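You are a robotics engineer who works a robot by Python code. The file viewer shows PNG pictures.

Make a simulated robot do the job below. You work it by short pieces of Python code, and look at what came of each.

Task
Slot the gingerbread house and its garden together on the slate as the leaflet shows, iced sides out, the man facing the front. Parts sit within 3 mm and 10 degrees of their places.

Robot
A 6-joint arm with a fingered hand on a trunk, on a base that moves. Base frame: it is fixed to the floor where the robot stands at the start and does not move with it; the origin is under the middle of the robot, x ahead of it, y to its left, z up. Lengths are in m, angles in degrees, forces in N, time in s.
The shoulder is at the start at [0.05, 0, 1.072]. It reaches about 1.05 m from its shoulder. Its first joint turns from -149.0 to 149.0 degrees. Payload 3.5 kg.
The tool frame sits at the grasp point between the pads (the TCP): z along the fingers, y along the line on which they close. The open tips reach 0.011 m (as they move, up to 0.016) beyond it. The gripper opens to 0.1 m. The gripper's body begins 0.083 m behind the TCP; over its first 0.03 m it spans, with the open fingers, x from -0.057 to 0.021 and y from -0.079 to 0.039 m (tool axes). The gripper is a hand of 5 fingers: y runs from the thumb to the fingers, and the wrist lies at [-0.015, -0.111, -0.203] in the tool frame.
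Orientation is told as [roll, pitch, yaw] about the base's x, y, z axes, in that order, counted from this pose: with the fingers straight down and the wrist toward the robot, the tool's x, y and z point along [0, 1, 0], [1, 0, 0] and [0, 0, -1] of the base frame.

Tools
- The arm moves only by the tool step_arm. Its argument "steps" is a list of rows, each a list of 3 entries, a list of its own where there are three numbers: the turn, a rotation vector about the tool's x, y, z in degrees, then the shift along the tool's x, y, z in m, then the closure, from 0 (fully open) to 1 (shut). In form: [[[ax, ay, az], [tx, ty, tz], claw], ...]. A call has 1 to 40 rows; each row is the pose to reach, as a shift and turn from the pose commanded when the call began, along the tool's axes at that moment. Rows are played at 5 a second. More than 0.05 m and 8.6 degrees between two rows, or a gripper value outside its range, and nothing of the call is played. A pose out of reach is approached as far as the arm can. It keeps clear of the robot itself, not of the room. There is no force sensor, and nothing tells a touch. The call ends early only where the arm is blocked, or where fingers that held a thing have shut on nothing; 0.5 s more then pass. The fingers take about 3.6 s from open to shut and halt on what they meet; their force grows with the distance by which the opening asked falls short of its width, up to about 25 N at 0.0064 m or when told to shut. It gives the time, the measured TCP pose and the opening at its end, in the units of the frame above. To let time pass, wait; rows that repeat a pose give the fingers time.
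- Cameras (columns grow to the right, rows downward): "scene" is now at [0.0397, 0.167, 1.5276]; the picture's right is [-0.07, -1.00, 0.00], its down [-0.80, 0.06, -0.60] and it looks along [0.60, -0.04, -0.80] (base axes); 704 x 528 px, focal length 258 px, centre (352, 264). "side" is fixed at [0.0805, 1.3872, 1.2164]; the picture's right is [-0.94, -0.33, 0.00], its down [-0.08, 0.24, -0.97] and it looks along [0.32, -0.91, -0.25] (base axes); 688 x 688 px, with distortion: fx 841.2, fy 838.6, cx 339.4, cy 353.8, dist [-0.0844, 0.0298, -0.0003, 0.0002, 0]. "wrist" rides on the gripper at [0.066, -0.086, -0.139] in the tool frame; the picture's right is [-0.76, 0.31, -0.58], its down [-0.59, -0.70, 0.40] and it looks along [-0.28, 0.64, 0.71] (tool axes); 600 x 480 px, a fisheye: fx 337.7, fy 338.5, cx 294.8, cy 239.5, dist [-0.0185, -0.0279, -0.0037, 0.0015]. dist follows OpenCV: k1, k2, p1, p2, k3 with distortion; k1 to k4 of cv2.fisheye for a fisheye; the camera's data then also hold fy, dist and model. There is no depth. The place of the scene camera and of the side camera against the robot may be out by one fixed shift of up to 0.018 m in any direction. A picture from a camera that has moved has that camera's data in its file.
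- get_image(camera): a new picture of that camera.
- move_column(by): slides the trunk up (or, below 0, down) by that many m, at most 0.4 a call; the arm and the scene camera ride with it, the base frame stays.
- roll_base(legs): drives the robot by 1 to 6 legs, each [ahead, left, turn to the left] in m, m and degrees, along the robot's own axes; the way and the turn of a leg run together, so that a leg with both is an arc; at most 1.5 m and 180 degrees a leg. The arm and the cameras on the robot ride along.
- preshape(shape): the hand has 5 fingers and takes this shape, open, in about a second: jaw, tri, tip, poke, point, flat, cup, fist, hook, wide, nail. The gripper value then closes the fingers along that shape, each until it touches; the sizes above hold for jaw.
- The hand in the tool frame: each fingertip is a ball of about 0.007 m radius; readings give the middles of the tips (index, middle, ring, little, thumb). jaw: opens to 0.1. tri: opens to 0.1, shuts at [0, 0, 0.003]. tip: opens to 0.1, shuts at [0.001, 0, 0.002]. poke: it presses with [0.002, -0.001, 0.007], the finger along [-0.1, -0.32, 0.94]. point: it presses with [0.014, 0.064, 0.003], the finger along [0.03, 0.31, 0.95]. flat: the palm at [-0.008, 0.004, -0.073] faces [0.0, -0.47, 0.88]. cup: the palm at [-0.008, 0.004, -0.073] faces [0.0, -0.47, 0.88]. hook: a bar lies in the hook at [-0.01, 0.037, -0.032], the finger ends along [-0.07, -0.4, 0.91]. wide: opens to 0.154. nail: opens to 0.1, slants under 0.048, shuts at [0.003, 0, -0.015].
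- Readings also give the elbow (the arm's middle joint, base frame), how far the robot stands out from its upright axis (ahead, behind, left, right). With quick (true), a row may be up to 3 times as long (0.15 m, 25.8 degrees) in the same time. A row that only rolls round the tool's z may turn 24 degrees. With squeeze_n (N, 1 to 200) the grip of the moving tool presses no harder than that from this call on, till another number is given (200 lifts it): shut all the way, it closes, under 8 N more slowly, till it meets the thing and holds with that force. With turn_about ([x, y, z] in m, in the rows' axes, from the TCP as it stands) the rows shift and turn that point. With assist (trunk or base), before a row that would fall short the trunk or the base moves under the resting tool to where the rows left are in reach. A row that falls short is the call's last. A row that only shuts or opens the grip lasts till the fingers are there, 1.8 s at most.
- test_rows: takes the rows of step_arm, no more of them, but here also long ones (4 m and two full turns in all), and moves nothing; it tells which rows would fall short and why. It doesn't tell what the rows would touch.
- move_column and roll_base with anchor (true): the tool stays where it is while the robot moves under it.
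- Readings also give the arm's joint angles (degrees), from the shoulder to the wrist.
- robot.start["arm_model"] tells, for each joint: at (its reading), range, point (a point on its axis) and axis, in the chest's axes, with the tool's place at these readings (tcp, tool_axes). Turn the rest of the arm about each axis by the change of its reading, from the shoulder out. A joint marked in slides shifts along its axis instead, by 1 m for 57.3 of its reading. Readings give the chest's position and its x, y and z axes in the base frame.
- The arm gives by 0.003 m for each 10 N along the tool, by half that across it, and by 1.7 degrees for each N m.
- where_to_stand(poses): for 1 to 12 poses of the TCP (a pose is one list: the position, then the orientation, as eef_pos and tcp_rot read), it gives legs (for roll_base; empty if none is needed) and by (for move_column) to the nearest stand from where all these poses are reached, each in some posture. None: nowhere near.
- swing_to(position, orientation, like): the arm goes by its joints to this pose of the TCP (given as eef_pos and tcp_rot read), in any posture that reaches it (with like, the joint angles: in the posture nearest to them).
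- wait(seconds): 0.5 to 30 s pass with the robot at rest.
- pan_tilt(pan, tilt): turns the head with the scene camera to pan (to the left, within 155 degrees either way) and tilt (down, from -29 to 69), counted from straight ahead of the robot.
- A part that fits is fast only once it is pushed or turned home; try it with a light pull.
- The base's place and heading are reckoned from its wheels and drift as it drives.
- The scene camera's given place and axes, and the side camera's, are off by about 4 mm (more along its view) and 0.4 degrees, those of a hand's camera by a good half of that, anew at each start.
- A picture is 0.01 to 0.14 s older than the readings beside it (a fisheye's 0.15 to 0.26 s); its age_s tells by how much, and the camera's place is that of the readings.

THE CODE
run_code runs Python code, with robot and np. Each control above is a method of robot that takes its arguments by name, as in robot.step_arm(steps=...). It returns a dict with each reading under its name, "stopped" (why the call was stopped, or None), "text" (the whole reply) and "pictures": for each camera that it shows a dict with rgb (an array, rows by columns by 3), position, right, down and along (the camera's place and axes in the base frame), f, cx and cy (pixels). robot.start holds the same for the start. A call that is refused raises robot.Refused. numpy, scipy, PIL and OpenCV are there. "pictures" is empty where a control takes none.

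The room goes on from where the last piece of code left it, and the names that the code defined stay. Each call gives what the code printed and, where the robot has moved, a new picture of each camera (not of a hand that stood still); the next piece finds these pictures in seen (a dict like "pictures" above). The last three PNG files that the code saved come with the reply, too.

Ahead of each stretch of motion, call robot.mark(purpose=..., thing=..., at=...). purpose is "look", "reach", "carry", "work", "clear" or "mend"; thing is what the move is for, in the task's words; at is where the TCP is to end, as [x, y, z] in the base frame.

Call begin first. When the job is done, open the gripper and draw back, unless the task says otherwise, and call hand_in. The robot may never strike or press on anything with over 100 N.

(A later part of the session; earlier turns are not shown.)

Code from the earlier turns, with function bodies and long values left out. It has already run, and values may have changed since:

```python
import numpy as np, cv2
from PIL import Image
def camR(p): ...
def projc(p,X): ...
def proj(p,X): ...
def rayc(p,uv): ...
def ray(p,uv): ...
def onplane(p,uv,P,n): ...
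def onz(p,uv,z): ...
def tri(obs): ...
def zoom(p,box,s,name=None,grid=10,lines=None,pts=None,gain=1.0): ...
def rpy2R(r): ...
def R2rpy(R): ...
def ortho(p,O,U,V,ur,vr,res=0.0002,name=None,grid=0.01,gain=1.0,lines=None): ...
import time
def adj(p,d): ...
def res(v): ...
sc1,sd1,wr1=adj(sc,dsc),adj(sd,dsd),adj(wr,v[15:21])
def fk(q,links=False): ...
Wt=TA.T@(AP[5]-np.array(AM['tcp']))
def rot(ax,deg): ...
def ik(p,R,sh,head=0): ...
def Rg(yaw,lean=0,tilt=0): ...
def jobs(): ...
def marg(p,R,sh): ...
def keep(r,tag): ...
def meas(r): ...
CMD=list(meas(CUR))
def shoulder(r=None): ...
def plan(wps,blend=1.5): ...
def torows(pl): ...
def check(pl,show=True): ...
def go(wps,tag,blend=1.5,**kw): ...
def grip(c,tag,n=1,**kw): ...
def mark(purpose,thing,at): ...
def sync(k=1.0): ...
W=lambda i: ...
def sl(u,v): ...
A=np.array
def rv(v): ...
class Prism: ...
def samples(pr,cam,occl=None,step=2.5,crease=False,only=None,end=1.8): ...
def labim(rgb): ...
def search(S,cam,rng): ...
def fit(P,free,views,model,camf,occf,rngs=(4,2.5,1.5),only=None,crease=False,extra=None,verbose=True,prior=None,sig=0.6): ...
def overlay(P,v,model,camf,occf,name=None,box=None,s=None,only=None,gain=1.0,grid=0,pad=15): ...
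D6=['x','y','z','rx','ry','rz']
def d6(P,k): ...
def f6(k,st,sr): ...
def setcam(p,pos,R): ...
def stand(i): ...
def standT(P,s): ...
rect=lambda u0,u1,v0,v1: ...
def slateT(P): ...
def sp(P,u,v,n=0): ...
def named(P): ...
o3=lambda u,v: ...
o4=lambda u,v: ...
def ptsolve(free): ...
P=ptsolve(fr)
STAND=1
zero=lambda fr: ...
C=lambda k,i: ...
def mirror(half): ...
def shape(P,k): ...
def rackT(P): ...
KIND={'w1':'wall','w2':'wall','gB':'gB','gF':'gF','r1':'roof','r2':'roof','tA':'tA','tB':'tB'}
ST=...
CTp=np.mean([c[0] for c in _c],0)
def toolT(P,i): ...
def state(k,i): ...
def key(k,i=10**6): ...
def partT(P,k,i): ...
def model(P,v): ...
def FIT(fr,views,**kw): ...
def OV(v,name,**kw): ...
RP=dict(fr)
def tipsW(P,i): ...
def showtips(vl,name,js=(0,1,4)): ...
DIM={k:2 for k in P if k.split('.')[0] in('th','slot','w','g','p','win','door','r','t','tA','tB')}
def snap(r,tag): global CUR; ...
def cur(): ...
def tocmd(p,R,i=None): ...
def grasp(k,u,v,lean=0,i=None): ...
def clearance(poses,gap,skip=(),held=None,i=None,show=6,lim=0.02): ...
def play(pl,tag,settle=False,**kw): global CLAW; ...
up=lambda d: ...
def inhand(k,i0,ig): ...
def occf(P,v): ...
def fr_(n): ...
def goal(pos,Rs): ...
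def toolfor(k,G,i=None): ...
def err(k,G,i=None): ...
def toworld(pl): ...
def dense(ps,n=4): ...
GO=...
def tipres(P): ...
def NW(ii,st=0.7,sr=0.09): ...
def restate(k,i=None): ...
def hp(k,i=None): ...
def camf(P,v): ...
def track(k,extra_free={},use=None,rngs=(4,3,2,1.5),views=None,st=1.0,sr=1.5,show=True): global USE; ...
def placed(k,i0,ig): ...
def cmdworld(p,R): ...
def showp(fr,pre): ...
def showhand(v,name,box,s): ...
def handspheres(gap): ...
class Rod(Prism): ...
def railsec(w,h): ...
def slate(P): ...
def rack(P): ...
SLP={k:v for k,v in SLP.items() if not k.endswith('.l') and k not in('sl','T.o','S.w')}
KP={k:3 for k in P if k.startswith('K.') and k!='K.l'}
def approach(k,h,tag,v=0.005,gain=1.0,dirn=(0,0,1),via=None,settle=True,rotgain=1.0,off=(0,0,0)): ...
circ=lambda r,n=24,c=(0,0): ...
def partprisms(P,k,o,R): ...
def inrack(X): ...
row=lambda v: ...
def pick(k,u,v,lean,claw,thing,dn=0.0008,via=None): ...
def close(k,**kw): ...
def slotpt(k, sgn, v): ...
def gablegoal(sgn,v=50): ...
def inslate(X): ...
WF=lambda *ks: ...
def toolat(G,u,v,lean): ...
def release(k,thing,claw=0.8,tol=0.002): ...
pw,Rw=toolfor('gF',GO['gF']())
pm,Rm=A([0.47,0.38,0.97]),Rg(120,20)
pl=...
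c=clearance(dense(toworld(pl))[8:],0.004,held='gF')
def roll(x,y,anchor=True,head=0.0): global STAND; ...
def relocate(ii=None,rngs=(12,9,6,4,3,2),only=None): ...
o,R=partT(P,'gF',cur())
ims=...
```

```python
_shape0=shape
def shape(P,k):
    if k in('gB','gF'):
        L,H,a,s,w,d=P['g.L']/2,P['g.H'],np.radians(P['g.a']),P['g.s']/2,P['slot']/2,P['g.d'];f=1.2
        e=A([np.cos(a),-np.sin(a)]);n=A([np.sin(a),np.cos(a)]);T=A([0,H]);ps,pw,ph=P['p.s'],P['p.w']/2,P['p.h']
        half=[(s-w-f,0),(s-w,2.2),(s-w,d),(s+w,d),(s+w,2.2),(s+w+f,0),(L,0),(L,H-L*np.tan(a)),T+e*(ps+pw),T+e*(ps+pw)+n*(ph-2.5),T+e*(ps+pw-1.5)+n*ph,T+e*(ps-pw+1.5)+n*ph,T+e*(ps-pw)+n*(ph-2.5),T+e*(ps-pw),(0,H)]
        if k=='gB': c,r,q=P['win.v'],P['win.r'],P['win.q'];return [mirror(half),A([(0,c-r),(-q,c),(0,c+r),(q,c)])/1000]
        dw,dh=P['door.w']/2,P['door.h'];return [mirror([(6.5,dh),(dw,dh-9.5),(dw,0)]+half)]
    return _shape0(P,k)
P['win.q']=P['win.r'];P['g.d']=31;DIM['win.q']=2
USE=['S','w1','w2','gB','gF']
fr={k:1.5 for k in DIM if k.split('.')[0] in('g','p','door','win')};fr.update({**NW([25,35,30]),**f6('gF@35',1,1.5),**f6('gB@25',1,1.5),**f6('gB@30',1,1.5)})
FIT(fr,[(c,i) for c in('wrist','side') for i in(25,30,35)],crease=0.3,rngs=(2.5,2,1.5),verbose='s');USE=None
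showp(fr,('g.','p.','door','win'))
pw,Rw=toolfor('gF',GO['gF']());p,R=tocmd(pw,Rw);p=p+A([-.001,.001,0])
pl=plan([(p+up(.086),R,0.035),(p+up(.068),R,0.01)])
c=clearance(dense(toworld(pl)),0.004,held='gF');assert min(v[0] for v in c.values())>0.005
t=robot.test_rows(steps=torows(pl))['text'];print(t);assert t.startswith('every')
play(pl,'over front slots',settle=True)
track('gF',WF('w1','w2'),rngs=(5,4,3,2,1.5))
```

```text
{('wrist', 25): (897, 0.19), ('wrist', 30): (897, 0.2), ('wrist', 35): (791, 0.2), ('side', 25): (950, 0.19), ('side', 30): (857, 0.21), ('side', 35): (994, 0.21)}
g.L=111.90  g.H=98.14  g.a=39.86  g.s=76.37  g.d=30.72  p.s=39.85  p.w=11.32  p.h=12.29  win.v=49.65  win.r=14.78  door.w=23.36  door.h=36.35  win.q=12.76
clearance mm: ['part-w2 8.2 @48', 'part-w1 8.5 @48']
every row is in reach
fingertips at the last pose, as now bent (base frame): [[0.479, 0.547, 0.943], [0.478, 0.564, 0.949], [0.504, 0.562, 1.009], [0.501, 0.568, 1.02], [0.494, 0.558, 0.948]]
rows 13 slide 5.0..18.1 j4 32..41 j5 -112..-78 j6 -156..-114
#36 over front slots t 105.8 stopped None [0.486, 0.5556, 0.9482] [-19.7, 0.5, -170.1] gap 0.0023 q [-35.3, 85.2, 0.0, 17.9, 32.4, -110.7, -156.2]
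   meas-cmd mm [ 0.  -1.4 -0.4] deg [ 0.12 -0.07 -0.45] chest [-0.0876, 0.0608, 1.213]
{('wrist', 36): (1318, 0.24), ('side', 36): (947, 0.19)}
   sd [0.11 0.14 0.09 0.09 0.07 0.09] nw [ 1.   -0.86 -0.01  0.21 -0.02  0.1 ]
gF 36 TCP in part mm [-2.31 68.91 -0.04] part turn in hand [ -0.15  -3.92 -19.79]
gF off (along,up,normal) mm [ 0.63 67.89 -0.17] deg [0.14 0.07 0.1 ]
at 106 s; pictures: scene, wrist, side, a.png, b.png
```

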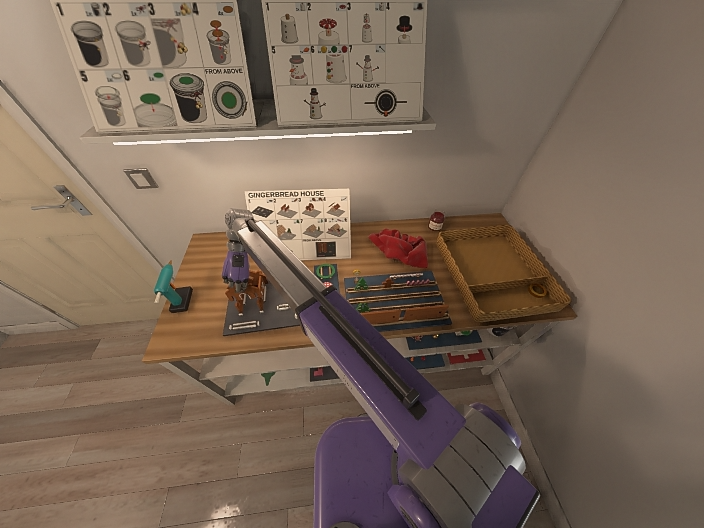

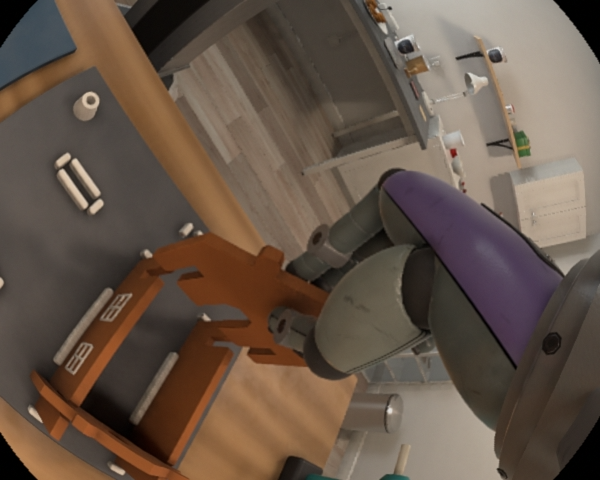

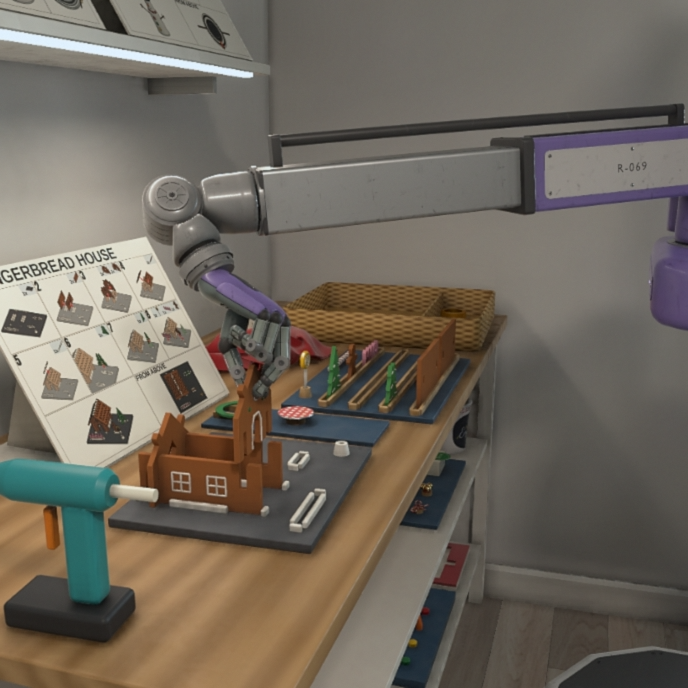

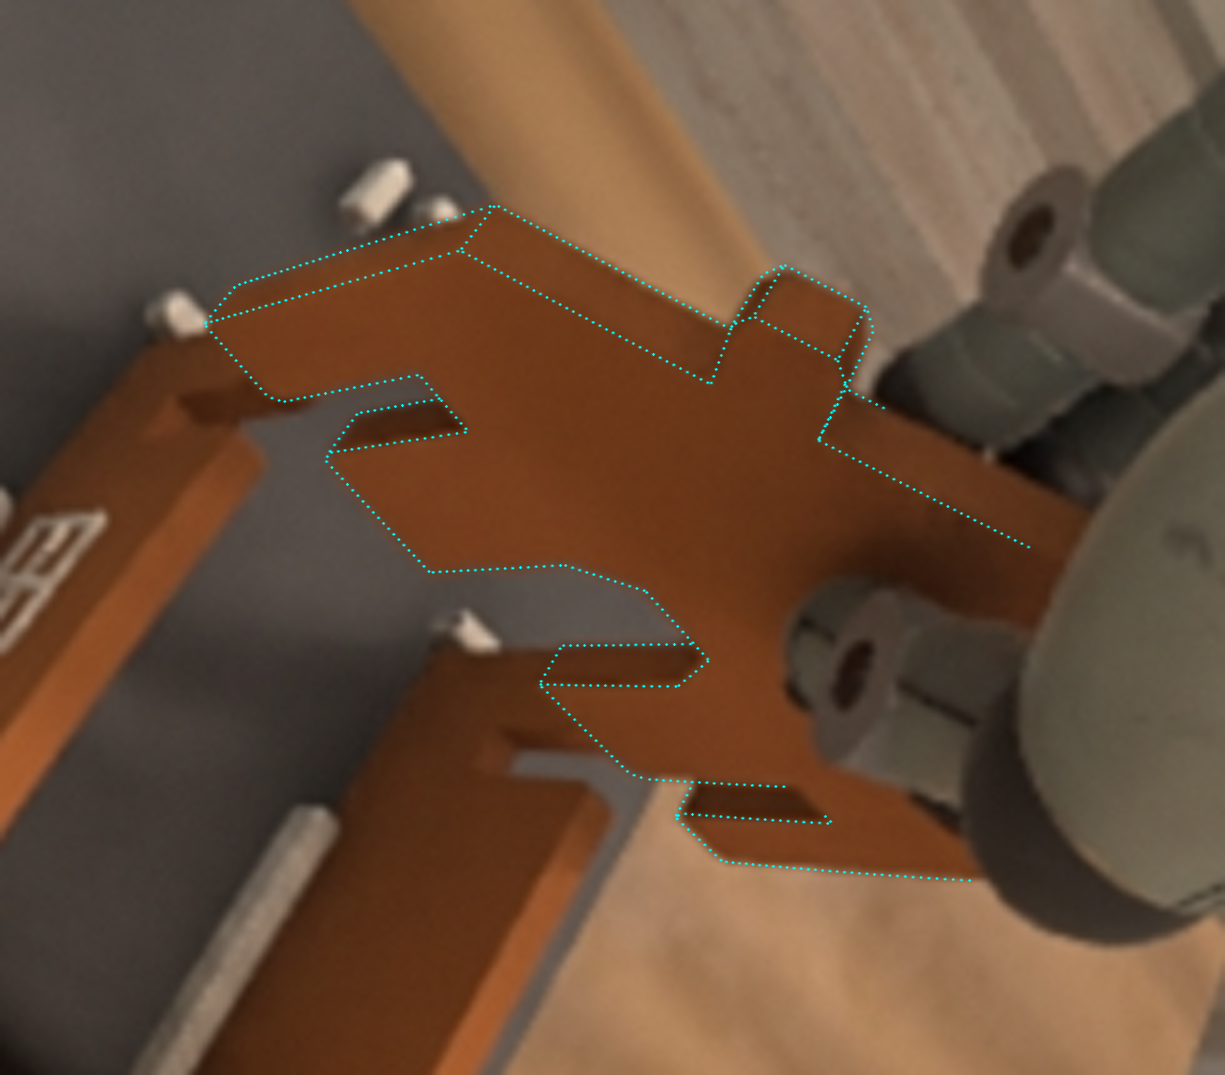

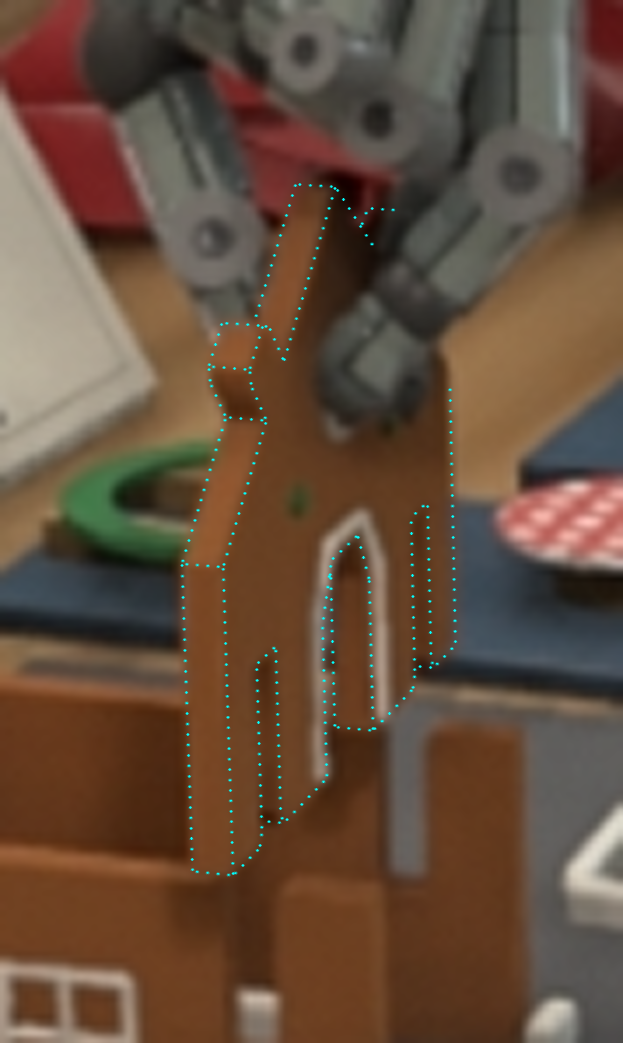

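```python
approach('gF',0.033,'gF half',v=0.006,gain=0.7);track('gF',WF('w1','w2'),show=False)
```

```text
rows 7 slide 18.0..18.2 j4 32..32 j5 -111..-109 j6 -158..-156
#37 gF half t 108.1 stopped None [0.4872, 0.5567, 0.9139] [-19.7, 0.5, -170.1] gap 0.0023 q [-35.4, 82.8, 0.0, 18.1, 32.0, -108.7, -157.6]
   meas-cmd mm [1.2 0.  0.2] deg [ 0.21  0.08 -0.38] chest [-0.0876, 0.0607, 1.213]
{('wrist', 37): (1245, 0.24), ('side', 37): (891, 0.2)}
   sd [0.12 0.15 0.11 0.1  0.08 0.1 ] nw [ 0.6  -1.75 -0.12 -0.    0.08  0.05]
gF 37 TCP in part mm [-2.26 68.91 -0.11] part turn in hand [ -0.16  -3.89 -19.87]
gF off (along,up,normal) mm [ 1.   33.38  0.19] deg [ 0.11  0.13 -0.12]
at 108 s; pictures: scene, wrist, side
```

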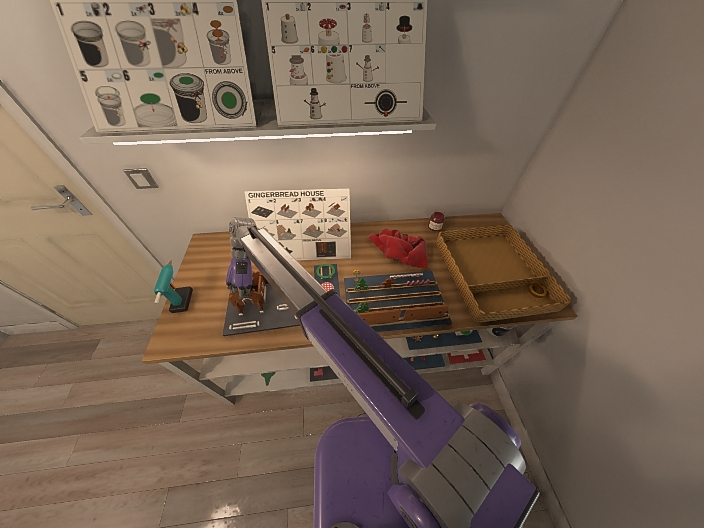

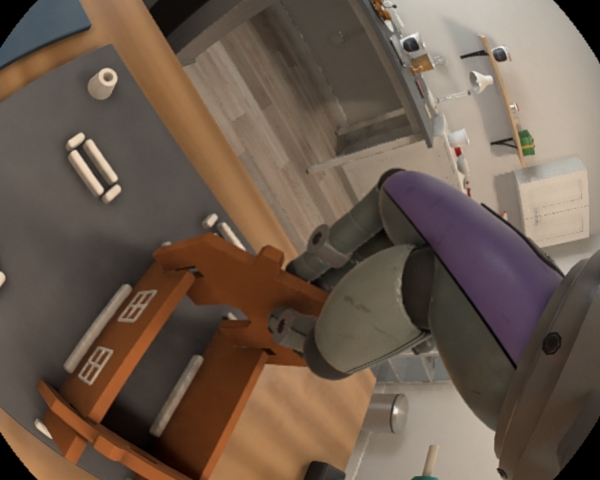

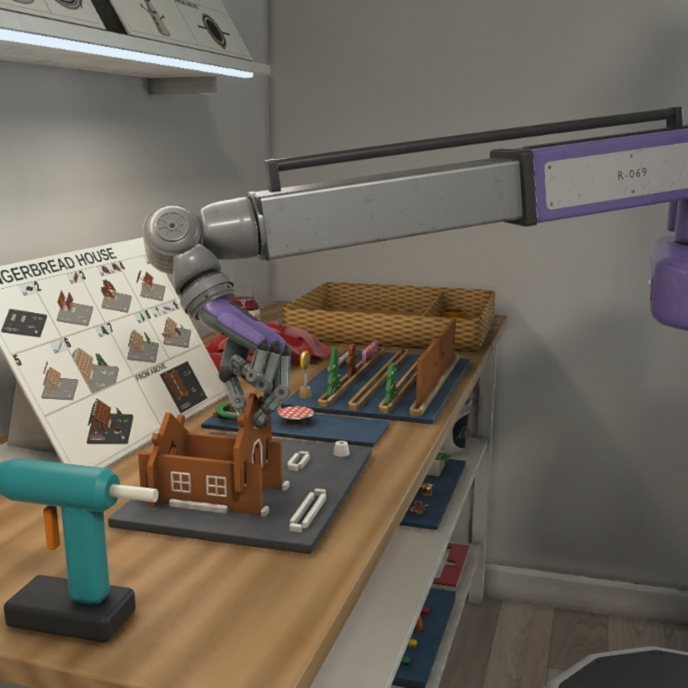

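```python
approach('gF',0.022,'gF meshing',v=0.004,via=0.032);track('gF',WF('w1','w2'),show=False)
o,R=partT(P,'gF',cur());G=GO['gF']();e=G[1].T@(o-G[0])*1000
if e[1]<24 and abs(e[0])<1.1 and abs(e[2])<1.1:
    approach('gF',0.0,'gF in',v=0.005,gain=0.7,rotgain=0.7);track('gF',WF('w1','w2'),show=False)
```

```text
rows 5 slide 18.1..18.2 j4 32..32 j5 -109..-108 j6 -158..-158
#38 gF meshing t 110.0 stopped None [0.4861, 0.5541, 0.9007] [-19.7, 0.5, -170.1] gap 0.0023 q [-35.3, 81.9, 0.0, 18.1, 31.8, -108.0, -158.2]
   meas-cmd mm [ 0.3 -1.4 -1.7] deg [ 0.07  0.17 -0.25] chest [-0.0876, 0.0608, 1.213]
{('wrist', 38): (1251, 0.24), ('side', 38): (867, 0.2)}
   sd [0.13 0.16 0.12 0.1  0.09 0.11] nw [ 1.04  0.48 -1.15  0.05  0.12  0.11]
gF 38 TCP in part mm [-2.36 69.08 -0.09] part turn in hand [ -0.11  -3.48 -19.96]
gF off (along,up,normal) mm [-0.24 21.6  -0.41] deg [ 0.11  0.69 -0.22]
rows 6 slide 18.2..18.3 j4 32..32 j5 -108..-106 j6 -159..-158
#39 gF in t 112.2 stopped None [0.4855, 0.5555, 0.8812] [-20.0, 0.9, -170.6] gap 0.0023 q [-35.2, 80.4, 0.0, 18.2, 31.7, -106.1, -158.9]
   meas-cmd mm [-0.5  0.   0.4] deg [ 0.27 -0.11 -0.26] chest [-0.0877, 0.0607, 1.213]
{('wrist', 39): (1229, 0.27), ('side', 39): (821, 0.19)}
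   sd [0.14 0.16 0.13 0.1  0.1  0.1 ] nw [ 1.63  0.15 -1.26  0.02  0.15  0.13]
gF 39 TCP in part mm [-2.34 69.03 -0.15] part turn in hand [  0.2   -3.49 -20.17]
gF off (along,up,normal) mm [-0.03  0.21 -0.06] deg [ 0.06  0.29 -0.1 ]
at 112 s; pictures: scene, wrist, side
```

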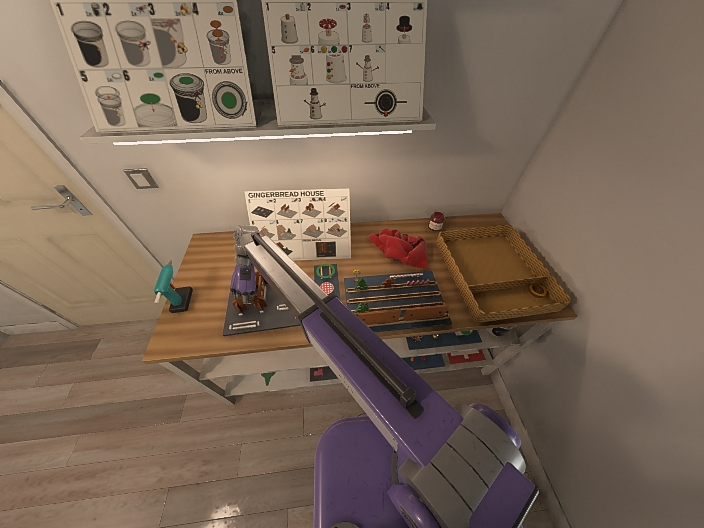

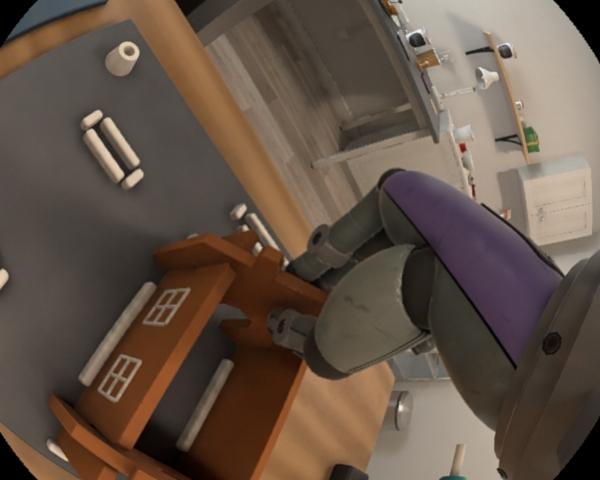

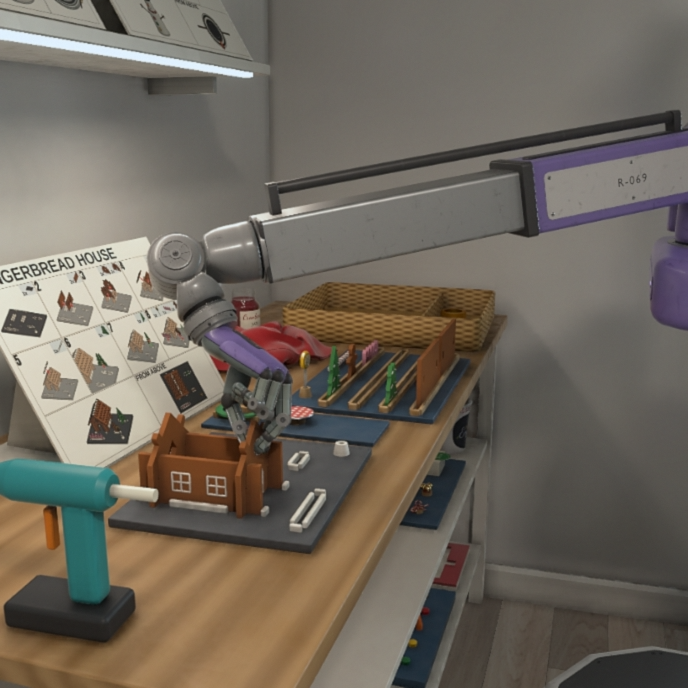

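```python
release('gF','front gable')
wi=[3,7,8,10,11,15,16,18,22,24,25,30,31,32,34,36,40]
views=[('side',i) for i in(2,11,18,31,36)]+[('wrist',i) for i in wi]
for i in(34,):
    ST['gF'].append((34,)+state('gF',35)[1:]);ST['gF'].sort(key=lambda s:s[0])
    for a in D6: P['gF@34.'+a]=P['gF@35.'+a]
fr={**SLP,**KP,**RP,**DIM,**f6('side',12,0.5),**f6('he',1.5,0.25),'st2.x':5,'st2.y':5,'st2.rz':0.5,**NW(wi),**NW([3,32,34],3,0.3)}
for k in ('w1@10','w1@11','w1@14','w2@18','w2@21','gB@24','gB@25','gB@30','gF@34','gF@36','gF@40'): fr.update(f6(k,1,1))
t0=time.time();sd_=FIT(fr,views,rngs=(3,2,1.5),crease=0.3,extra=tipres,verbose='s');print(time.time()-t0)
showp(fr,('he','si','st','S.','H','T','M','F','K','g.','p.','r','w.','th','sl'))
print({i:np.round([P['nw%d.%s'%(i,a)] for a in D6[:3]],1).tolist() for i in wi})
for k in('w1','w2','gB','gF'): err(k,GO[k]())
ims=[]
for k,i in(('r1',24),('r2',32)):
    o,R=partT(P,k,i);ims.append(ortho(C('wrist',i),o+R[:,2]*.0034,R[:,0],R[:,1],(-.085,.085),(.02,.09),0.00013,gain=1.5,lines=[(np.vstack([l,l[:1]]),(0,255,255)) for l in shape(P,'roof')]))
Image.fromarray(np.vstack(ims)).save('a.png')
Image.fromarray(np.hstack([zoom(W(33),(60,270,120,320),10,gain=1.4,grid=0),zoom(W(24),(170,365,230,415),10,gain=1.4,grid=0)])).save('b.png')
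```

```text
rows 1 slide 18.3..18.3 j4 32..32 j5 -106..-106 j6 -159..-159
#40 release gF t 114.0 stopped None [0.4855, 0.5555, 0.881] [-20.0, 0.9, -170.6] gap 0.0181 q [-35.2, 80.4, 0.0, 18.2, 31.7, -106.0, -158.9]
   meas-cmd mm [-0.5  0.   0.2] deg [ 0.27 -0.11 -0.26] chest [-0.0876, 0.0607, 1.213]
   tips [[0.0091, 0.0177, 0.0043], [-0.0085, 0.017, 0.004], [-0.0239, -0.0161, -0.0433], [-0.0339, -0.0165, -0.0502], [-0.0007, -0.0182, 0.003]]
{('wrist', 40): (1163, 0.27), ('side', 40): (815, 0.2)}
   sd [0.15 0.17 0.14 0.12 0.11 0.12] nw [ 1.62  0.16 -1.31  0.02  0.13  0.11]
gF 40 TCP in part mm [-2.46 68.89 -0.13] part turn in hand [  0.38  -3.64 -20.05]
gF off (along,up,normal) mm [ 0.23  0.06 -0.22] deg [0.25 0.16 0.  ]
{('side', 2): (1517, 0.23), ('side', 11): (1639, 0.22), ('side', 18): (1572, 0.22), ('side', 31): (1722, 0.22), ('side', 36): (1812, 0.23), ('wrist', 3): (953, 0.19), ('wrist', 7): (2378, 0.25), ('wrist', 8): (2214, 0.24), ('wrist', 10): (2352, 0.23), ('wrist', 11): (1793, 0.3), ('wrist', 15): (2665, 0.22), ('wrist', 16): (2294, 0.26), ('wrist', 18): (1124, 0.24), ('wrist', 22): (2700, 0.22), ('wrist', 24): (2767, 0.22), ('wrist', 25): (916, 0.19), ('wrist', 30): (922, 0.2), ('wrist', 31): (2607, 0.21), ('wrist', 32): (2514, 0.23), ('wrist', 34): (892, 0.17), ('wrist', 36): (1306, 0.2), ('wrist', 40): (1155, 0.21)}
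36.376689434051514
S.x=513.92  S.y=503.69  S.z=811.69  S.yaw=5.17  S.d=240.02  S.t=10.97  rw=5.78  rh=9.12  rg=14.19  H.u=-54.96  H.v=30.33  H.w=76.38  H.s=157.71  T.u=90.47  T.v=60.33  T.s=67.08  M.u=65.42  M.v=-40.54  M.s=45.60  F.u=-75.24  F.v=-95.04  F.s=97.80  K.x=490.71  K.y=6.53  K.z=809.92  K.yaw=2.40  K.w=378.56  K.d=249.45  K.t=8.75  K.v0=-94.59  K.dv=50.14  K.g=14.22  K.h=10.93  K.s=366.84  K.rw=5.58  r1@0.x=0.54  r1@0.z=-0.13  r1@0.rx=0.20  r1@0.ry=0.01  r2@0.x=-1.06  r2@0.z=0.26  r2@0.rx=-0.04  r2@0.ry=-0.02  th=6.78  slot=8.87  w.L=149.85  w.H=59.51  w.s=108.30  w.d=29.27  g.L=111.72  g.H=98.75  g.a=39.99  g.s=76.24  g.d=30.92  p.s=39.80  p.w=11.25  p.h=12.16  r.L=149.61  r.H=84.22  r.s=107.60  r.w=9.92  r.v=45.67  r.h=12.82  side.x=0.65  side.y=4.25  side.z=14.10  side.rx=0.03  side.ry=0.20  side.rz=0.27  he.x=-1.28  he.y=-0.75  he.z=-1.29  he.rx=0.25  he.ry=-0.01  he.rz=0.06  st2.x=0.13  st2.y=-1.24  st2.rz=-0.12
{3: [-1.5, 0.7, -2.0], 7: [-0.4, -1.1, -0.1], 8: [0.5, 0.8, -0.5], 10: [-0.2, -0.5, -1.0], 11: [1.1, -0.5, 0.2], 15: [0.1, -0.3, 0.5], 16: [0.4, 0.1, -0.7], 18: [0.1, 0.1, 0.2], 22: [0.2, 0.9, -0.4], 24: [-0.9, -0.2, -0.5], 25: [-0.7, -0.3, 1.1], 30: [0.4, 0.8, 0.4], 31: [-0.3, 0.3, 0.4], 32: [-0.2, -0.2, 2.4], 34: [-1.9, 0.2, -1.3], 36: [-0.2, -0.5, 0.5], 40: [0.2, 0.4, -0.8]}
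w1 off (along,up,normal) mm [-0.43  0.58  0.52] deg [-0.22 -0.19 -0.1 ]
w2 off (along,up,normal) mm [-0.48  0.77 -0.2 ] deg [ 0.12  0.38 -0.01]
gB off (along,up,normal) mm [ 0.09 -0.1  -0.24] deg [-0.14  0.41 -0.07]
gF off (along,up,normal) mm [ 0.08 -0.57 -0.06] deg [ 0.24 -0.13  0.03]
at 114 s; pictures: scene, wrist, side, a.png, b.png
```

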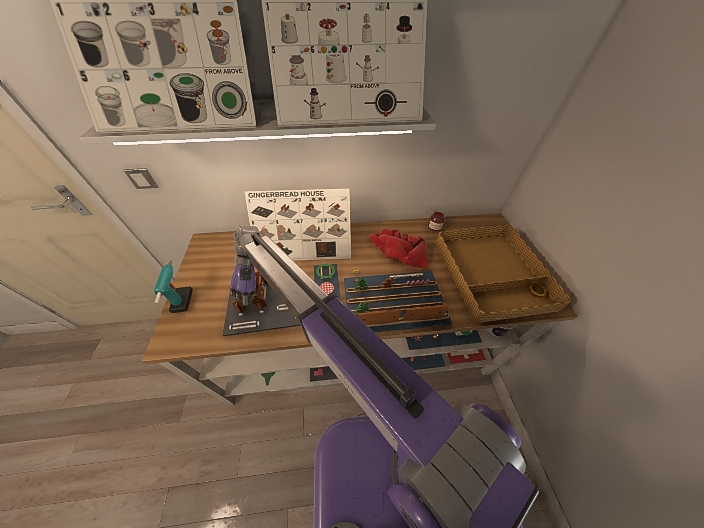

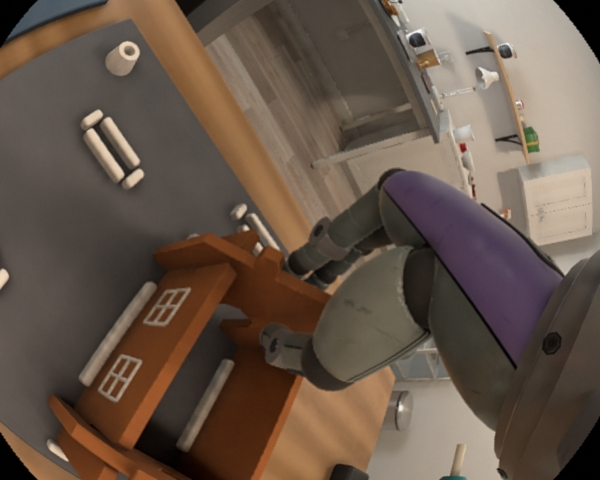

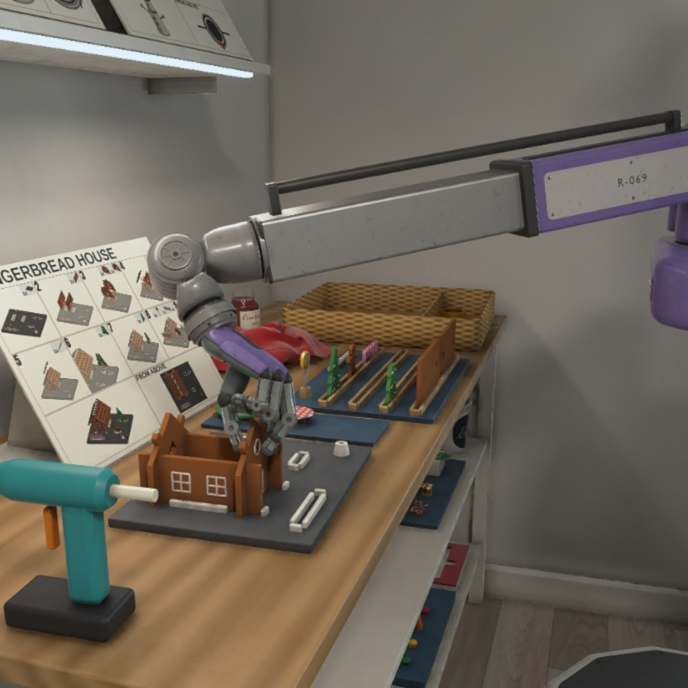

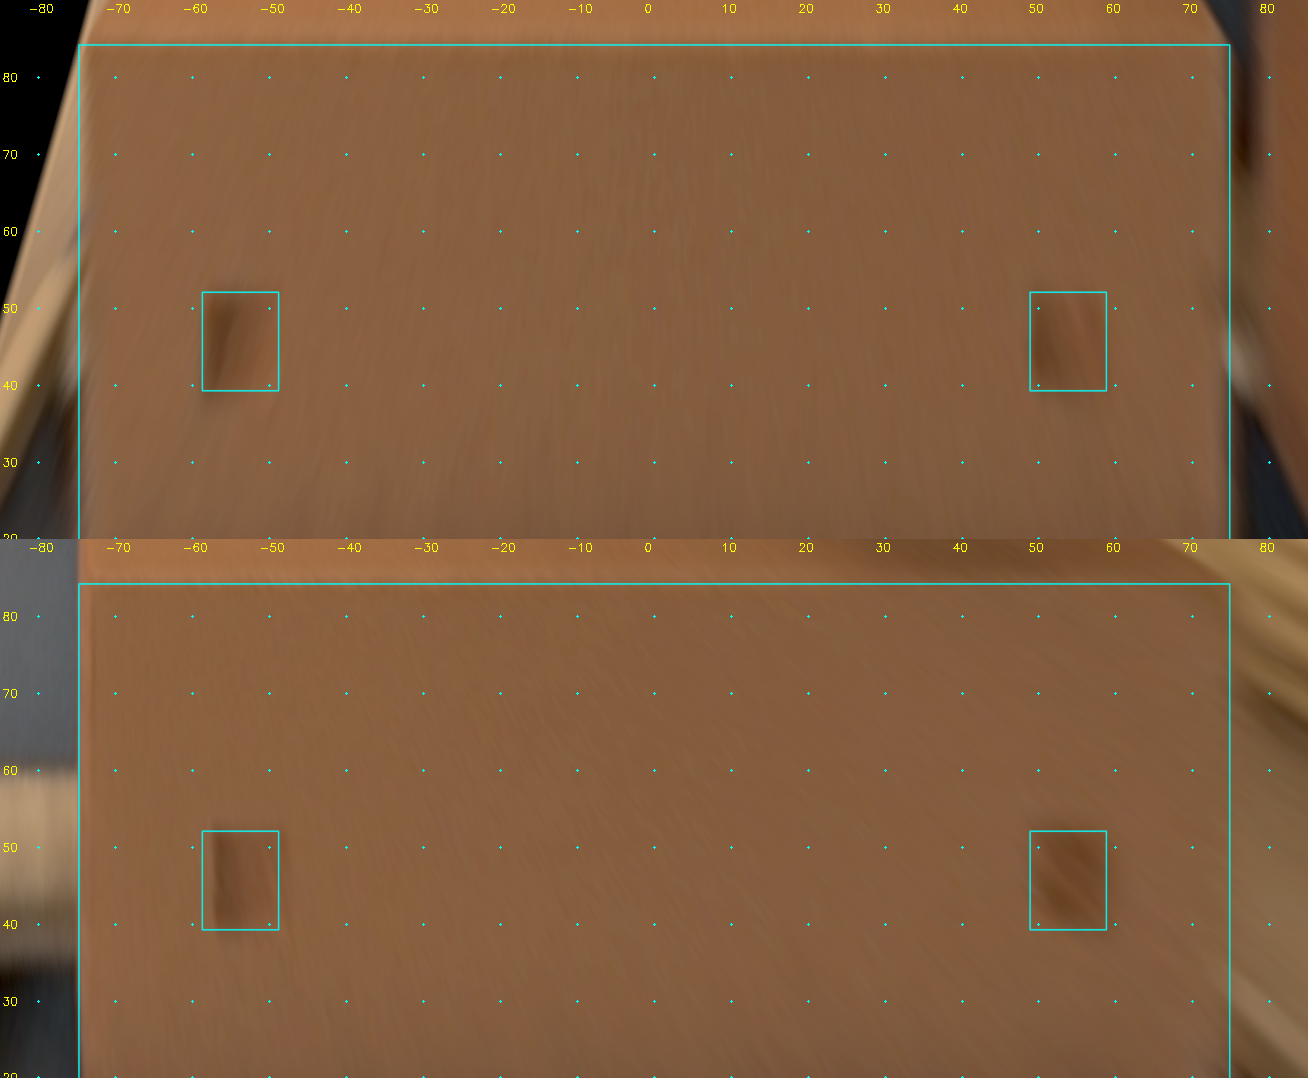

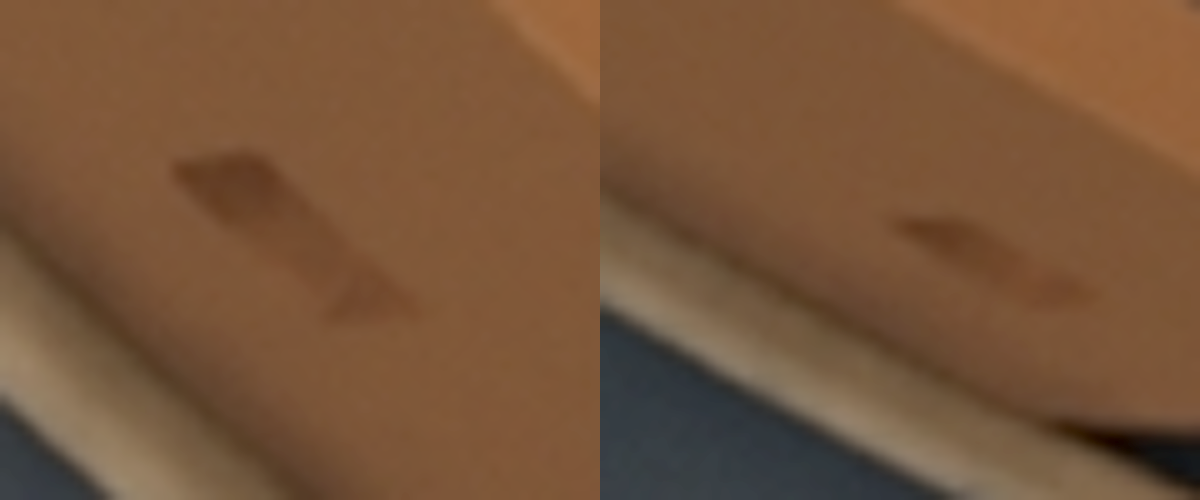

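```python
for nm,o in {'stick end':[(('side',2),(155.5,495)),(('wrist',18),(391.5,49)),(('wrist',3),(19,52))],'nozzle':[(('wrist',21),(463.5,190)),(('wrist',25),(49,25)),(('wrist',0),(177,17))],
  'barrel rear':[(('side',2),(112,489.5)),(('wrist',18),(406.5,81)),(('wrist',3),(50,31))],
  'basket near corner':[(('side',2),(487,321)),(('scene',0),(487,308))]}.items():
    print(nm,*tri([(sc1 if v[0]=='scene' else C(*v),uv) for v,uv in o]))
print('table edge',onz(C('wrist',35),[(5,187),(150,155),(335,132)],0.80),onz(C('side',2),[(310,682),(490,352)],0.80))
print('basket',onz(sc1,[(484,311),(440,207)],0.875),onz(C('wrist',31),[(264,470),(310,330)],0.805))
P['r2@0.x']=0.4
FIT({'r2@0.x':1,'r2@0.z':.5,'r1@0.x':1,'r.w':1,'r.h':1,'r.v':1,'r.s':.5,'r.L':.5},[('wrist',i) for i in(22,24,31,32)],only=['r1','r2'],crease=0.5,rngs=(2,1.5))
def pegs(side):   # +1: right
    out=[]
    for k in('gF','gB'):
        o,R=partT(P,k,cur());s=np.sign(R[:,0]@slateT(P)[1][:,0])*side;a=np.radians(P['g.a'])
        out.append(o+R@A([s*P['p.s']*np.cos(a),P['g.H']-P['p.s']*np.sin(a),0])/1000)
    return out
def roofgoal(side):
    f,b=pegs(side);Rs=slateT(P)[1];a=np.radians(40);n=-(Rs[:,0]*side*np.sin(a)+Rs[:,2]*np.cos(a))
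    u=(f-b)*side;u[2]=0;u/=np.linalg.norm(u);n-=u*(u@n);n/=np.linalg.norm(n);v=np.cross(n,u)
    return (f+b)/2-n*0.0035-v*P['r.v']/1000,A([u,v,n]).T
GO['r2']=lambda:roofgoal(1);GO['r1']=lambda:roofgoal(-1)
print(GO['r2'](),GO['r1']())
for k,opts in{'r2':[(0,68,0),(10,70,-20),(18,70,-20),(66,66,-35),(65,64,-45)],'r1':[(-64,64,45),(-64,62,55),(-64,62,60)]}.items():
    for u,v,l in opts:
        p,R=toolat(GO[k](),u,v,l);a=grasp(k,u,v,l);print(k,u,v,l,'wrist',p+R@Wt,'cam',p+R@CTp,'pick wrist',a[0]+a[1]@Wt);clearance([(p,R)],0.016);clearance([a],0.02)
```

```text
stick end [0.4493 0.8248 0.9355] [-0.0579 -0.9795 -2.8676  0.0017  0.1984 -1.6107]
nozzle [0.6388 0.8487 0.9341] [ 0.3913  0.8107 -0.6448 -0.1659 -0.2539  0.1859]
barrel rear [0.4867 0.8318 0.9356] [ 1.5299  1.0413 -0.8957  0.763   0.3855 -2.3732]
basket near corner [ 0.355  -0.2542  0.8723] [ 0.3257  0.1589 -0.0685 -0.4968]
table edge [[0.3365 0.2856 0.8   ]
 [0.3343 0.4412 0.8   ]
 [0.3155 0.8835 0.8   ]] [[ 0.3008  0.8455  0.8   ]
 [ 0.3523 -0.2898  0.8   ]]
basket [[ 0.3437 -0.2402  0.875 ]
 [ 0.7757 -0.2352  0.875 ]] [[ 0.3776 -0.2889  0.805 ]
 [ 0.5514 -0.274   0.805 ]]
{('wrist', 22): (443, 0.19), ('wrist', 24): (523, 0.17), ('wrist', 31): (319, 0.2), ('wrist', 32): (412, 0.19)}
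r2@0.x=0.27(0.06)  r2@0.z=0.23(0.02)  r1@0.x=0.75(0.06)  r.w=9.81(0.35)  r.h=12.96(0.58)  r.v=45.71(0.33)  r.s=107.48(0.31)  r.L=149.29(0.11)
(array([0.5459, 0.4939, 0.8583]), array([[-0.996 , -0.0687, -0.0577],
       [-0.0897,  0.763 ,  0.6402],
       [ 0.    ,  0.6428, -0.766 ]])) (array([0.5329, 0.6288, 0.8584]), array([[ 0.996 ,  0.0687,  0.0576],
       [ 0.0897, -0.763 , -0.6402],
       [ 0.    ,  0.6428, -0.766 ]]))
r2 0 68 0 wrist [0.506  0.7705 0.9473] cam [0.5925 0.7127 0.9251] pick wrist [ 0.2893 -0.1022  1.081 ]
clearance mm: ['thumb-w2 16.5 @0']
clearance mm: ['thumb-r2 6.1 @0', 'finger-r2 6.3 @0', 'rest-r2 16.0 @0']
r2 10 70 -20 wrist [0.4289 0.7517 0.9374] cam [0.5302 0.7196 0.9355] pick wrist [ 0.2925 -0.1806  1.0656]
clearance mm: ['rest-gF 6.4 @0', 'thumb-w2 16.8 @0', 'thumb-gF 18.8 @0']
clearance mm: ['thumb-r2 6.1 @0', 'finger-r2 6.3 @0', 'rest-r2 6.4 @0']
r2 18 70 -20 wrist [0.4209 0.751  0.9374] cam [0.5222 0.7189 0.9355] pick wrist [ 0.2928 -0.1886  1.0656]
clearance mm: ['rest-gF 5.6 @0', 'thumb-gF 11.6 @0', 'thumb-w2 16.8 @0']
clearance mm: ['thumb-r2 6.1 @0', 'finger-r2 6.3 @0', 'rest-r2 6.4 @0']
r2 66 66 -35 wrist [0.3303 0.7183 0.9169] cam [0.4349 0.7068 0.932 ] pick wrist [ 0.2967 -0.2817  1.0337]
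clearance mm: ['thumb-gF -1.2 @0', 'finger-gF 9.7 @0', 'thumb-w2 14.9 @0']
clearance mm: ['thumb-r2 6.1 @0', 'finger-r2 6.3 @0']
r2 65 64 -45 wrist [0.3078 0.6957 0.8997] cam [0.4106 0.6979 0.9264] pick wrist [ 0.2977 -0.3061  1.007 ]
clearance mm: ['thumb-gF -2.8 @0', 'finger-gF 6.6 @0', 'thumb-w2 15.2 @0']
clearance mm: ['thumb-r2 6.1 @0', 'finger-r2 6.3 @0']
r1 -64 64 45 wrist [0.3581 0.3735 0.9134] cam [0.3379 0.4668 0.8665] pick wrist [0.2726 0.2789 1.0276]
clearance mm: ['thumb-gF -3.1 @0', 'finger-gF 6.5 @0', 'thumb-w1 17.2 @0', 'thumb-w2 20.0 @0']
clearance mm: ['thumb-r1 6.1 @0', 'finger-r1 6.3 @0', 'finger-tA 16.1 @0', 'rest-r1 19.0 @0']
r1 -64 62 55 wrist [0.3316 0.3923 0.8957] cam [0.3293 0.4875 0.8485] pick wrist [0.2717 0.3036 1.0002]
clearance mm: ['thumb-gF -3.6 @0', 'finger-gF 4.4 @0', 'thumb-w2 18.5 @0']
clearance mm: ['thumb-r1 6.1 @0', 'finger-r1 6.3 @0', 'finger-tA 15.7 @0', 'rest-r1 15.9 @0']
r1 -64 62 60 wrist [0.3201 0.4022 0.8866] cam [0.3267 0.4975 0.84  ] pick wrist [0.2713 0.3142 0.9859]
clearance mm: ['thumb-gF -3.8 @0', 'finger-gF 3.8 @0', 'thumb-w2 18.8 @0']
clearance mm: ['thumb-r1 6.1 @0', 'finger-r1 6.3 @0', 'rest-r1 15.8 @0', 'finger-tA 16.0 @0']
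at 114 s; pictures: none, as the robot has not moved
```

```python
def mg(p,R,sh):
    q=ik(p,R,sh);return min(q[3]*3,(19-q[3])*3,164-abs(q[4]),115-abs(q[5]),abs(q[5])-12,172-abs(q[6]),q[1]-38)
GO['tA']=lambda:goal([P['T.u'],P['T.v'],0.3],fr_([0,-1,0]))
GO['tB']=lambda:goal([P['T.u'],P['T.v'],0.3],fr_([1,0,0]))
GO['man']=lambda:goal([P['M.u'],P['M.v'],0.3],fr_([0,1,0]))
GO['fence']=lambda:goal([P['F.u'],P['F.v'],0.3],fr_([0,-1,0]))
GO['lol']=lambda:goal([P['L.u'],P['L.v'],0.3],fr_([0,-1,0]))
GO['cane']=lambda:goal([P['H.u'],P['H.v'],107],fr_([1,0,0]))
def poses(k,u,v,l,h1=.05,h2=.03):
    a=grasp(k,u,v,l);b=toolat(GO[k](),u,v,l);return [a,(a[0]+up(h1),a[1]),b,(b[0]+up(h2),b[1])]
JJ={'r2':poses('r2',15,69,-22),'r1':poses('r1',-68,58,57,.03),'cane':poses('cane',0,0,0),'tA':poses('tA',0,40,0),'tB':poses('tB',0,55,0,.05,.08),'lol':poses('lol',0,64,0),'fence':poses('fence',0,22,0)}
for ks in(['r2','r1'],['r2','r1','cane','tA','tB','lol'],['cane','tA','tB','lol','fence']):
    best=[]
    for x in np.arange(-.36,-.1,.02):
        for y in np.arange(.1,.5,.02):
            for z in(1.21,1.12):
                sh=A([x+.05,y,z]);m={k:min(mg(p,R,sh) for p,R in JJ[k]) for k in ks};best.append((min(m.values()),x,y,z,m))
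    best.sort(key=lambda t:-t[0])
    for b in best[:3]: print(np.round(b[:4],2),{k:round(v,1) for k,v in b[4].items()})
    b=best[0]
    for k in ks[:2]: print('  ',k,[np.round(ik(p,R,A([b[1]+.05,b[2],b[3]]))[3:],1) for p,R in JJ[k]])
```

```text
[ 5.93 -0.28  0.38  1.12] {'r2': np.float64(5.9), 'r1': np.float64(6.1)}
[ 5.84 -0.26  0.38  1.21] {'r2': np.float64(5.8), 'r1': np.float64(6.1)}
[ 5.72 -0.28  0.36  1.12] {'r2': np.float64(5.9), 'r1': np.float64(5.7)}
   r2 [array([ 17. ,  41.9, -77.7, -48.9]), array([ 16.9,  41.4, -80.5, -46.4]), array([ 16.5, -87.5, -96.6, 118.1]), array([ 16.1, -87.7, -96.7, 115.9])]
   r1 [array([  2.4, -66.3, -37.2,  11.2]), array([  2. , -62.5, -38.6,   6.5]), array([   6.8,  118.4,  -59.3, -157.6]), array([   6.2,  117. ,  -58.1, -154.8])]
[ 0.42 -0.24  0.3   1.21] {'r2': np.float64(1.4), 'r1': np.float64(0.5), 'cane': np.float64(2.6), 'tA': np.float64(13.7), 'tB': np.float64(0.4), 'lol': np.float64(9.0)}
[ 0.42 -0.24  0.32  1.21] {'r2': np.float64(3.3), 'r1': np.float64(1.7), 'cane': np.float64(0.9), 'tA': np.float64(14.9), 'tB': np.float64(0.4), 'lol': np.float64(8.7)}
[ 0.19 -0.22  0.36  1.21] {'r2': np.float64(9.6), 'r1': np.float64(0.4), 'cane': np.float64(0.2), 'tA': np.float64(14.4), 'tB': np.float64(3.5), 'lol': np.float64(5.2)}
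   r2 [array([ 12.9,  43.3, -70.6, -52.8]), array([ 12.4,  42.4, -73.5, -49.9]), array([  18.5,  -84.4, -102.7,  124.7]), array([  18. ,  -84.8, -102.9,  122.6])]
   r1 [array([  1.8, -79.1, -42.2,  31.9]), array([  1.1, -75.8, -42.9,  27.4]), array([   7.6,  129.8,  -57.7, -171.5]), array([   6.7,  128.6,  -56.1, -169.2])]
[ 5.16 -0.22  0.24  1.12] {'cane': np.float64(8.1), 'tA': np.float64(5.7), 'tB': np.float64(5.2), 'lol': np.float64(5.7), 'fence': np.float64(14.7)}
[ 5.   -0.22  0.26  1.12] {'cane': np.float64(9.0), 'tA': np.float64(6.6), 'tB': np.float64(5.4), 'lol': np.float64(5.0), 'fence': np.float64(12.9)}
[ 4.81 -0.22  0.22  1.12] {'cane': np.float64(7.1), 'tA': np.float64(5.0), 'tB': np.float64(4.8), 'lol': np.float64(6.5), 'fence': np.float64(16.6)}
   cane [array([ 14.6,  21.6, -50.9, -37.3]), array([ 14.3,  20.5, -54.5, -35.5]), array([ 16.3,  36.5, -83.6, -81.2]), array([ 16.3,  36.4, -85.4, -79.8])]
   tA [array([  2.1,  13. , -47. , -21.6]), array([  1.9,  12. , -52.4, -20. ]), array([ 10.5,  -6.7, -47.9,  11.2]), array([ 10.4,  -6.5, -50.4,  10.8])]
at 114 s; pictures: none, as the robot has not moved
```

```python
pl=plan([(CMD[0]+up(.035),None,0.015),(CMD[0]+up(.06),None,0.03),([0.48,0.36,0.955],Rg(100,10),0.045)])
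c=clearance(dense(toworld(pl)),0.021);assert min(v[0] for v in c.values())>0.003
play(pl,'clear of gF')
pg,Rgp=grasp('r2',15,69,-22);mark('reach','first roof plate',pg)
roll(-0.26,0.38)
relocate()
```

```text
clearance mm: ['finger-gF 6.2 @0', 'thumb-gF 6.5 @7', 'rest-gF 16.6 @0', 'finger-w1 18.9 @0']
rows 17 slide 4.1..18.3 j4 32..41 j5 -109..-71 j6 -159..-91
#41 clear of gF t 117.9 stopped None [0.479, 0.3584, 0.9543] [-10.0, 0.0, 99.9] gap 0.0181 q [-19.4, 84.3, 0.0, 4.1, 36.9, -71.5, -91.6]
   meas-cmd mm [-1.  -1.6 -0.7] deg [ 0.  -0.  -0.1] chest [-0.0893, 0.0607, 1.2126]
#42 stand3 t 125.6 stopped None [0.48, 0.3686, 0.9542] [-10.0, 0.0, 100.1] gap 0.0181 q [11.4, 85.5, 0.0, 12.6, 37.8, -91.3, -115.5]
[-0.2585, 0.3898, 0.3] [-0.2559, 0.388, 1.2129] [-0.708, 0.002]
{('wrist', 42): (792, 0.25)}
st3.x=1.17(0.68)  st3.y=-9.56(0.64)  st3.rz=-0.37(0.08)  nw42.x=0.01(0.60)  nw42.y=-0.08(0.60)  nw42.z=-0.84(0.25)  nw42.rx=0.09(0.04)  nw42.ry=-0.13(0.05)  nw42.rz=-0.01(0.08)
at 126 s; pictures: scene, wrist, side
```

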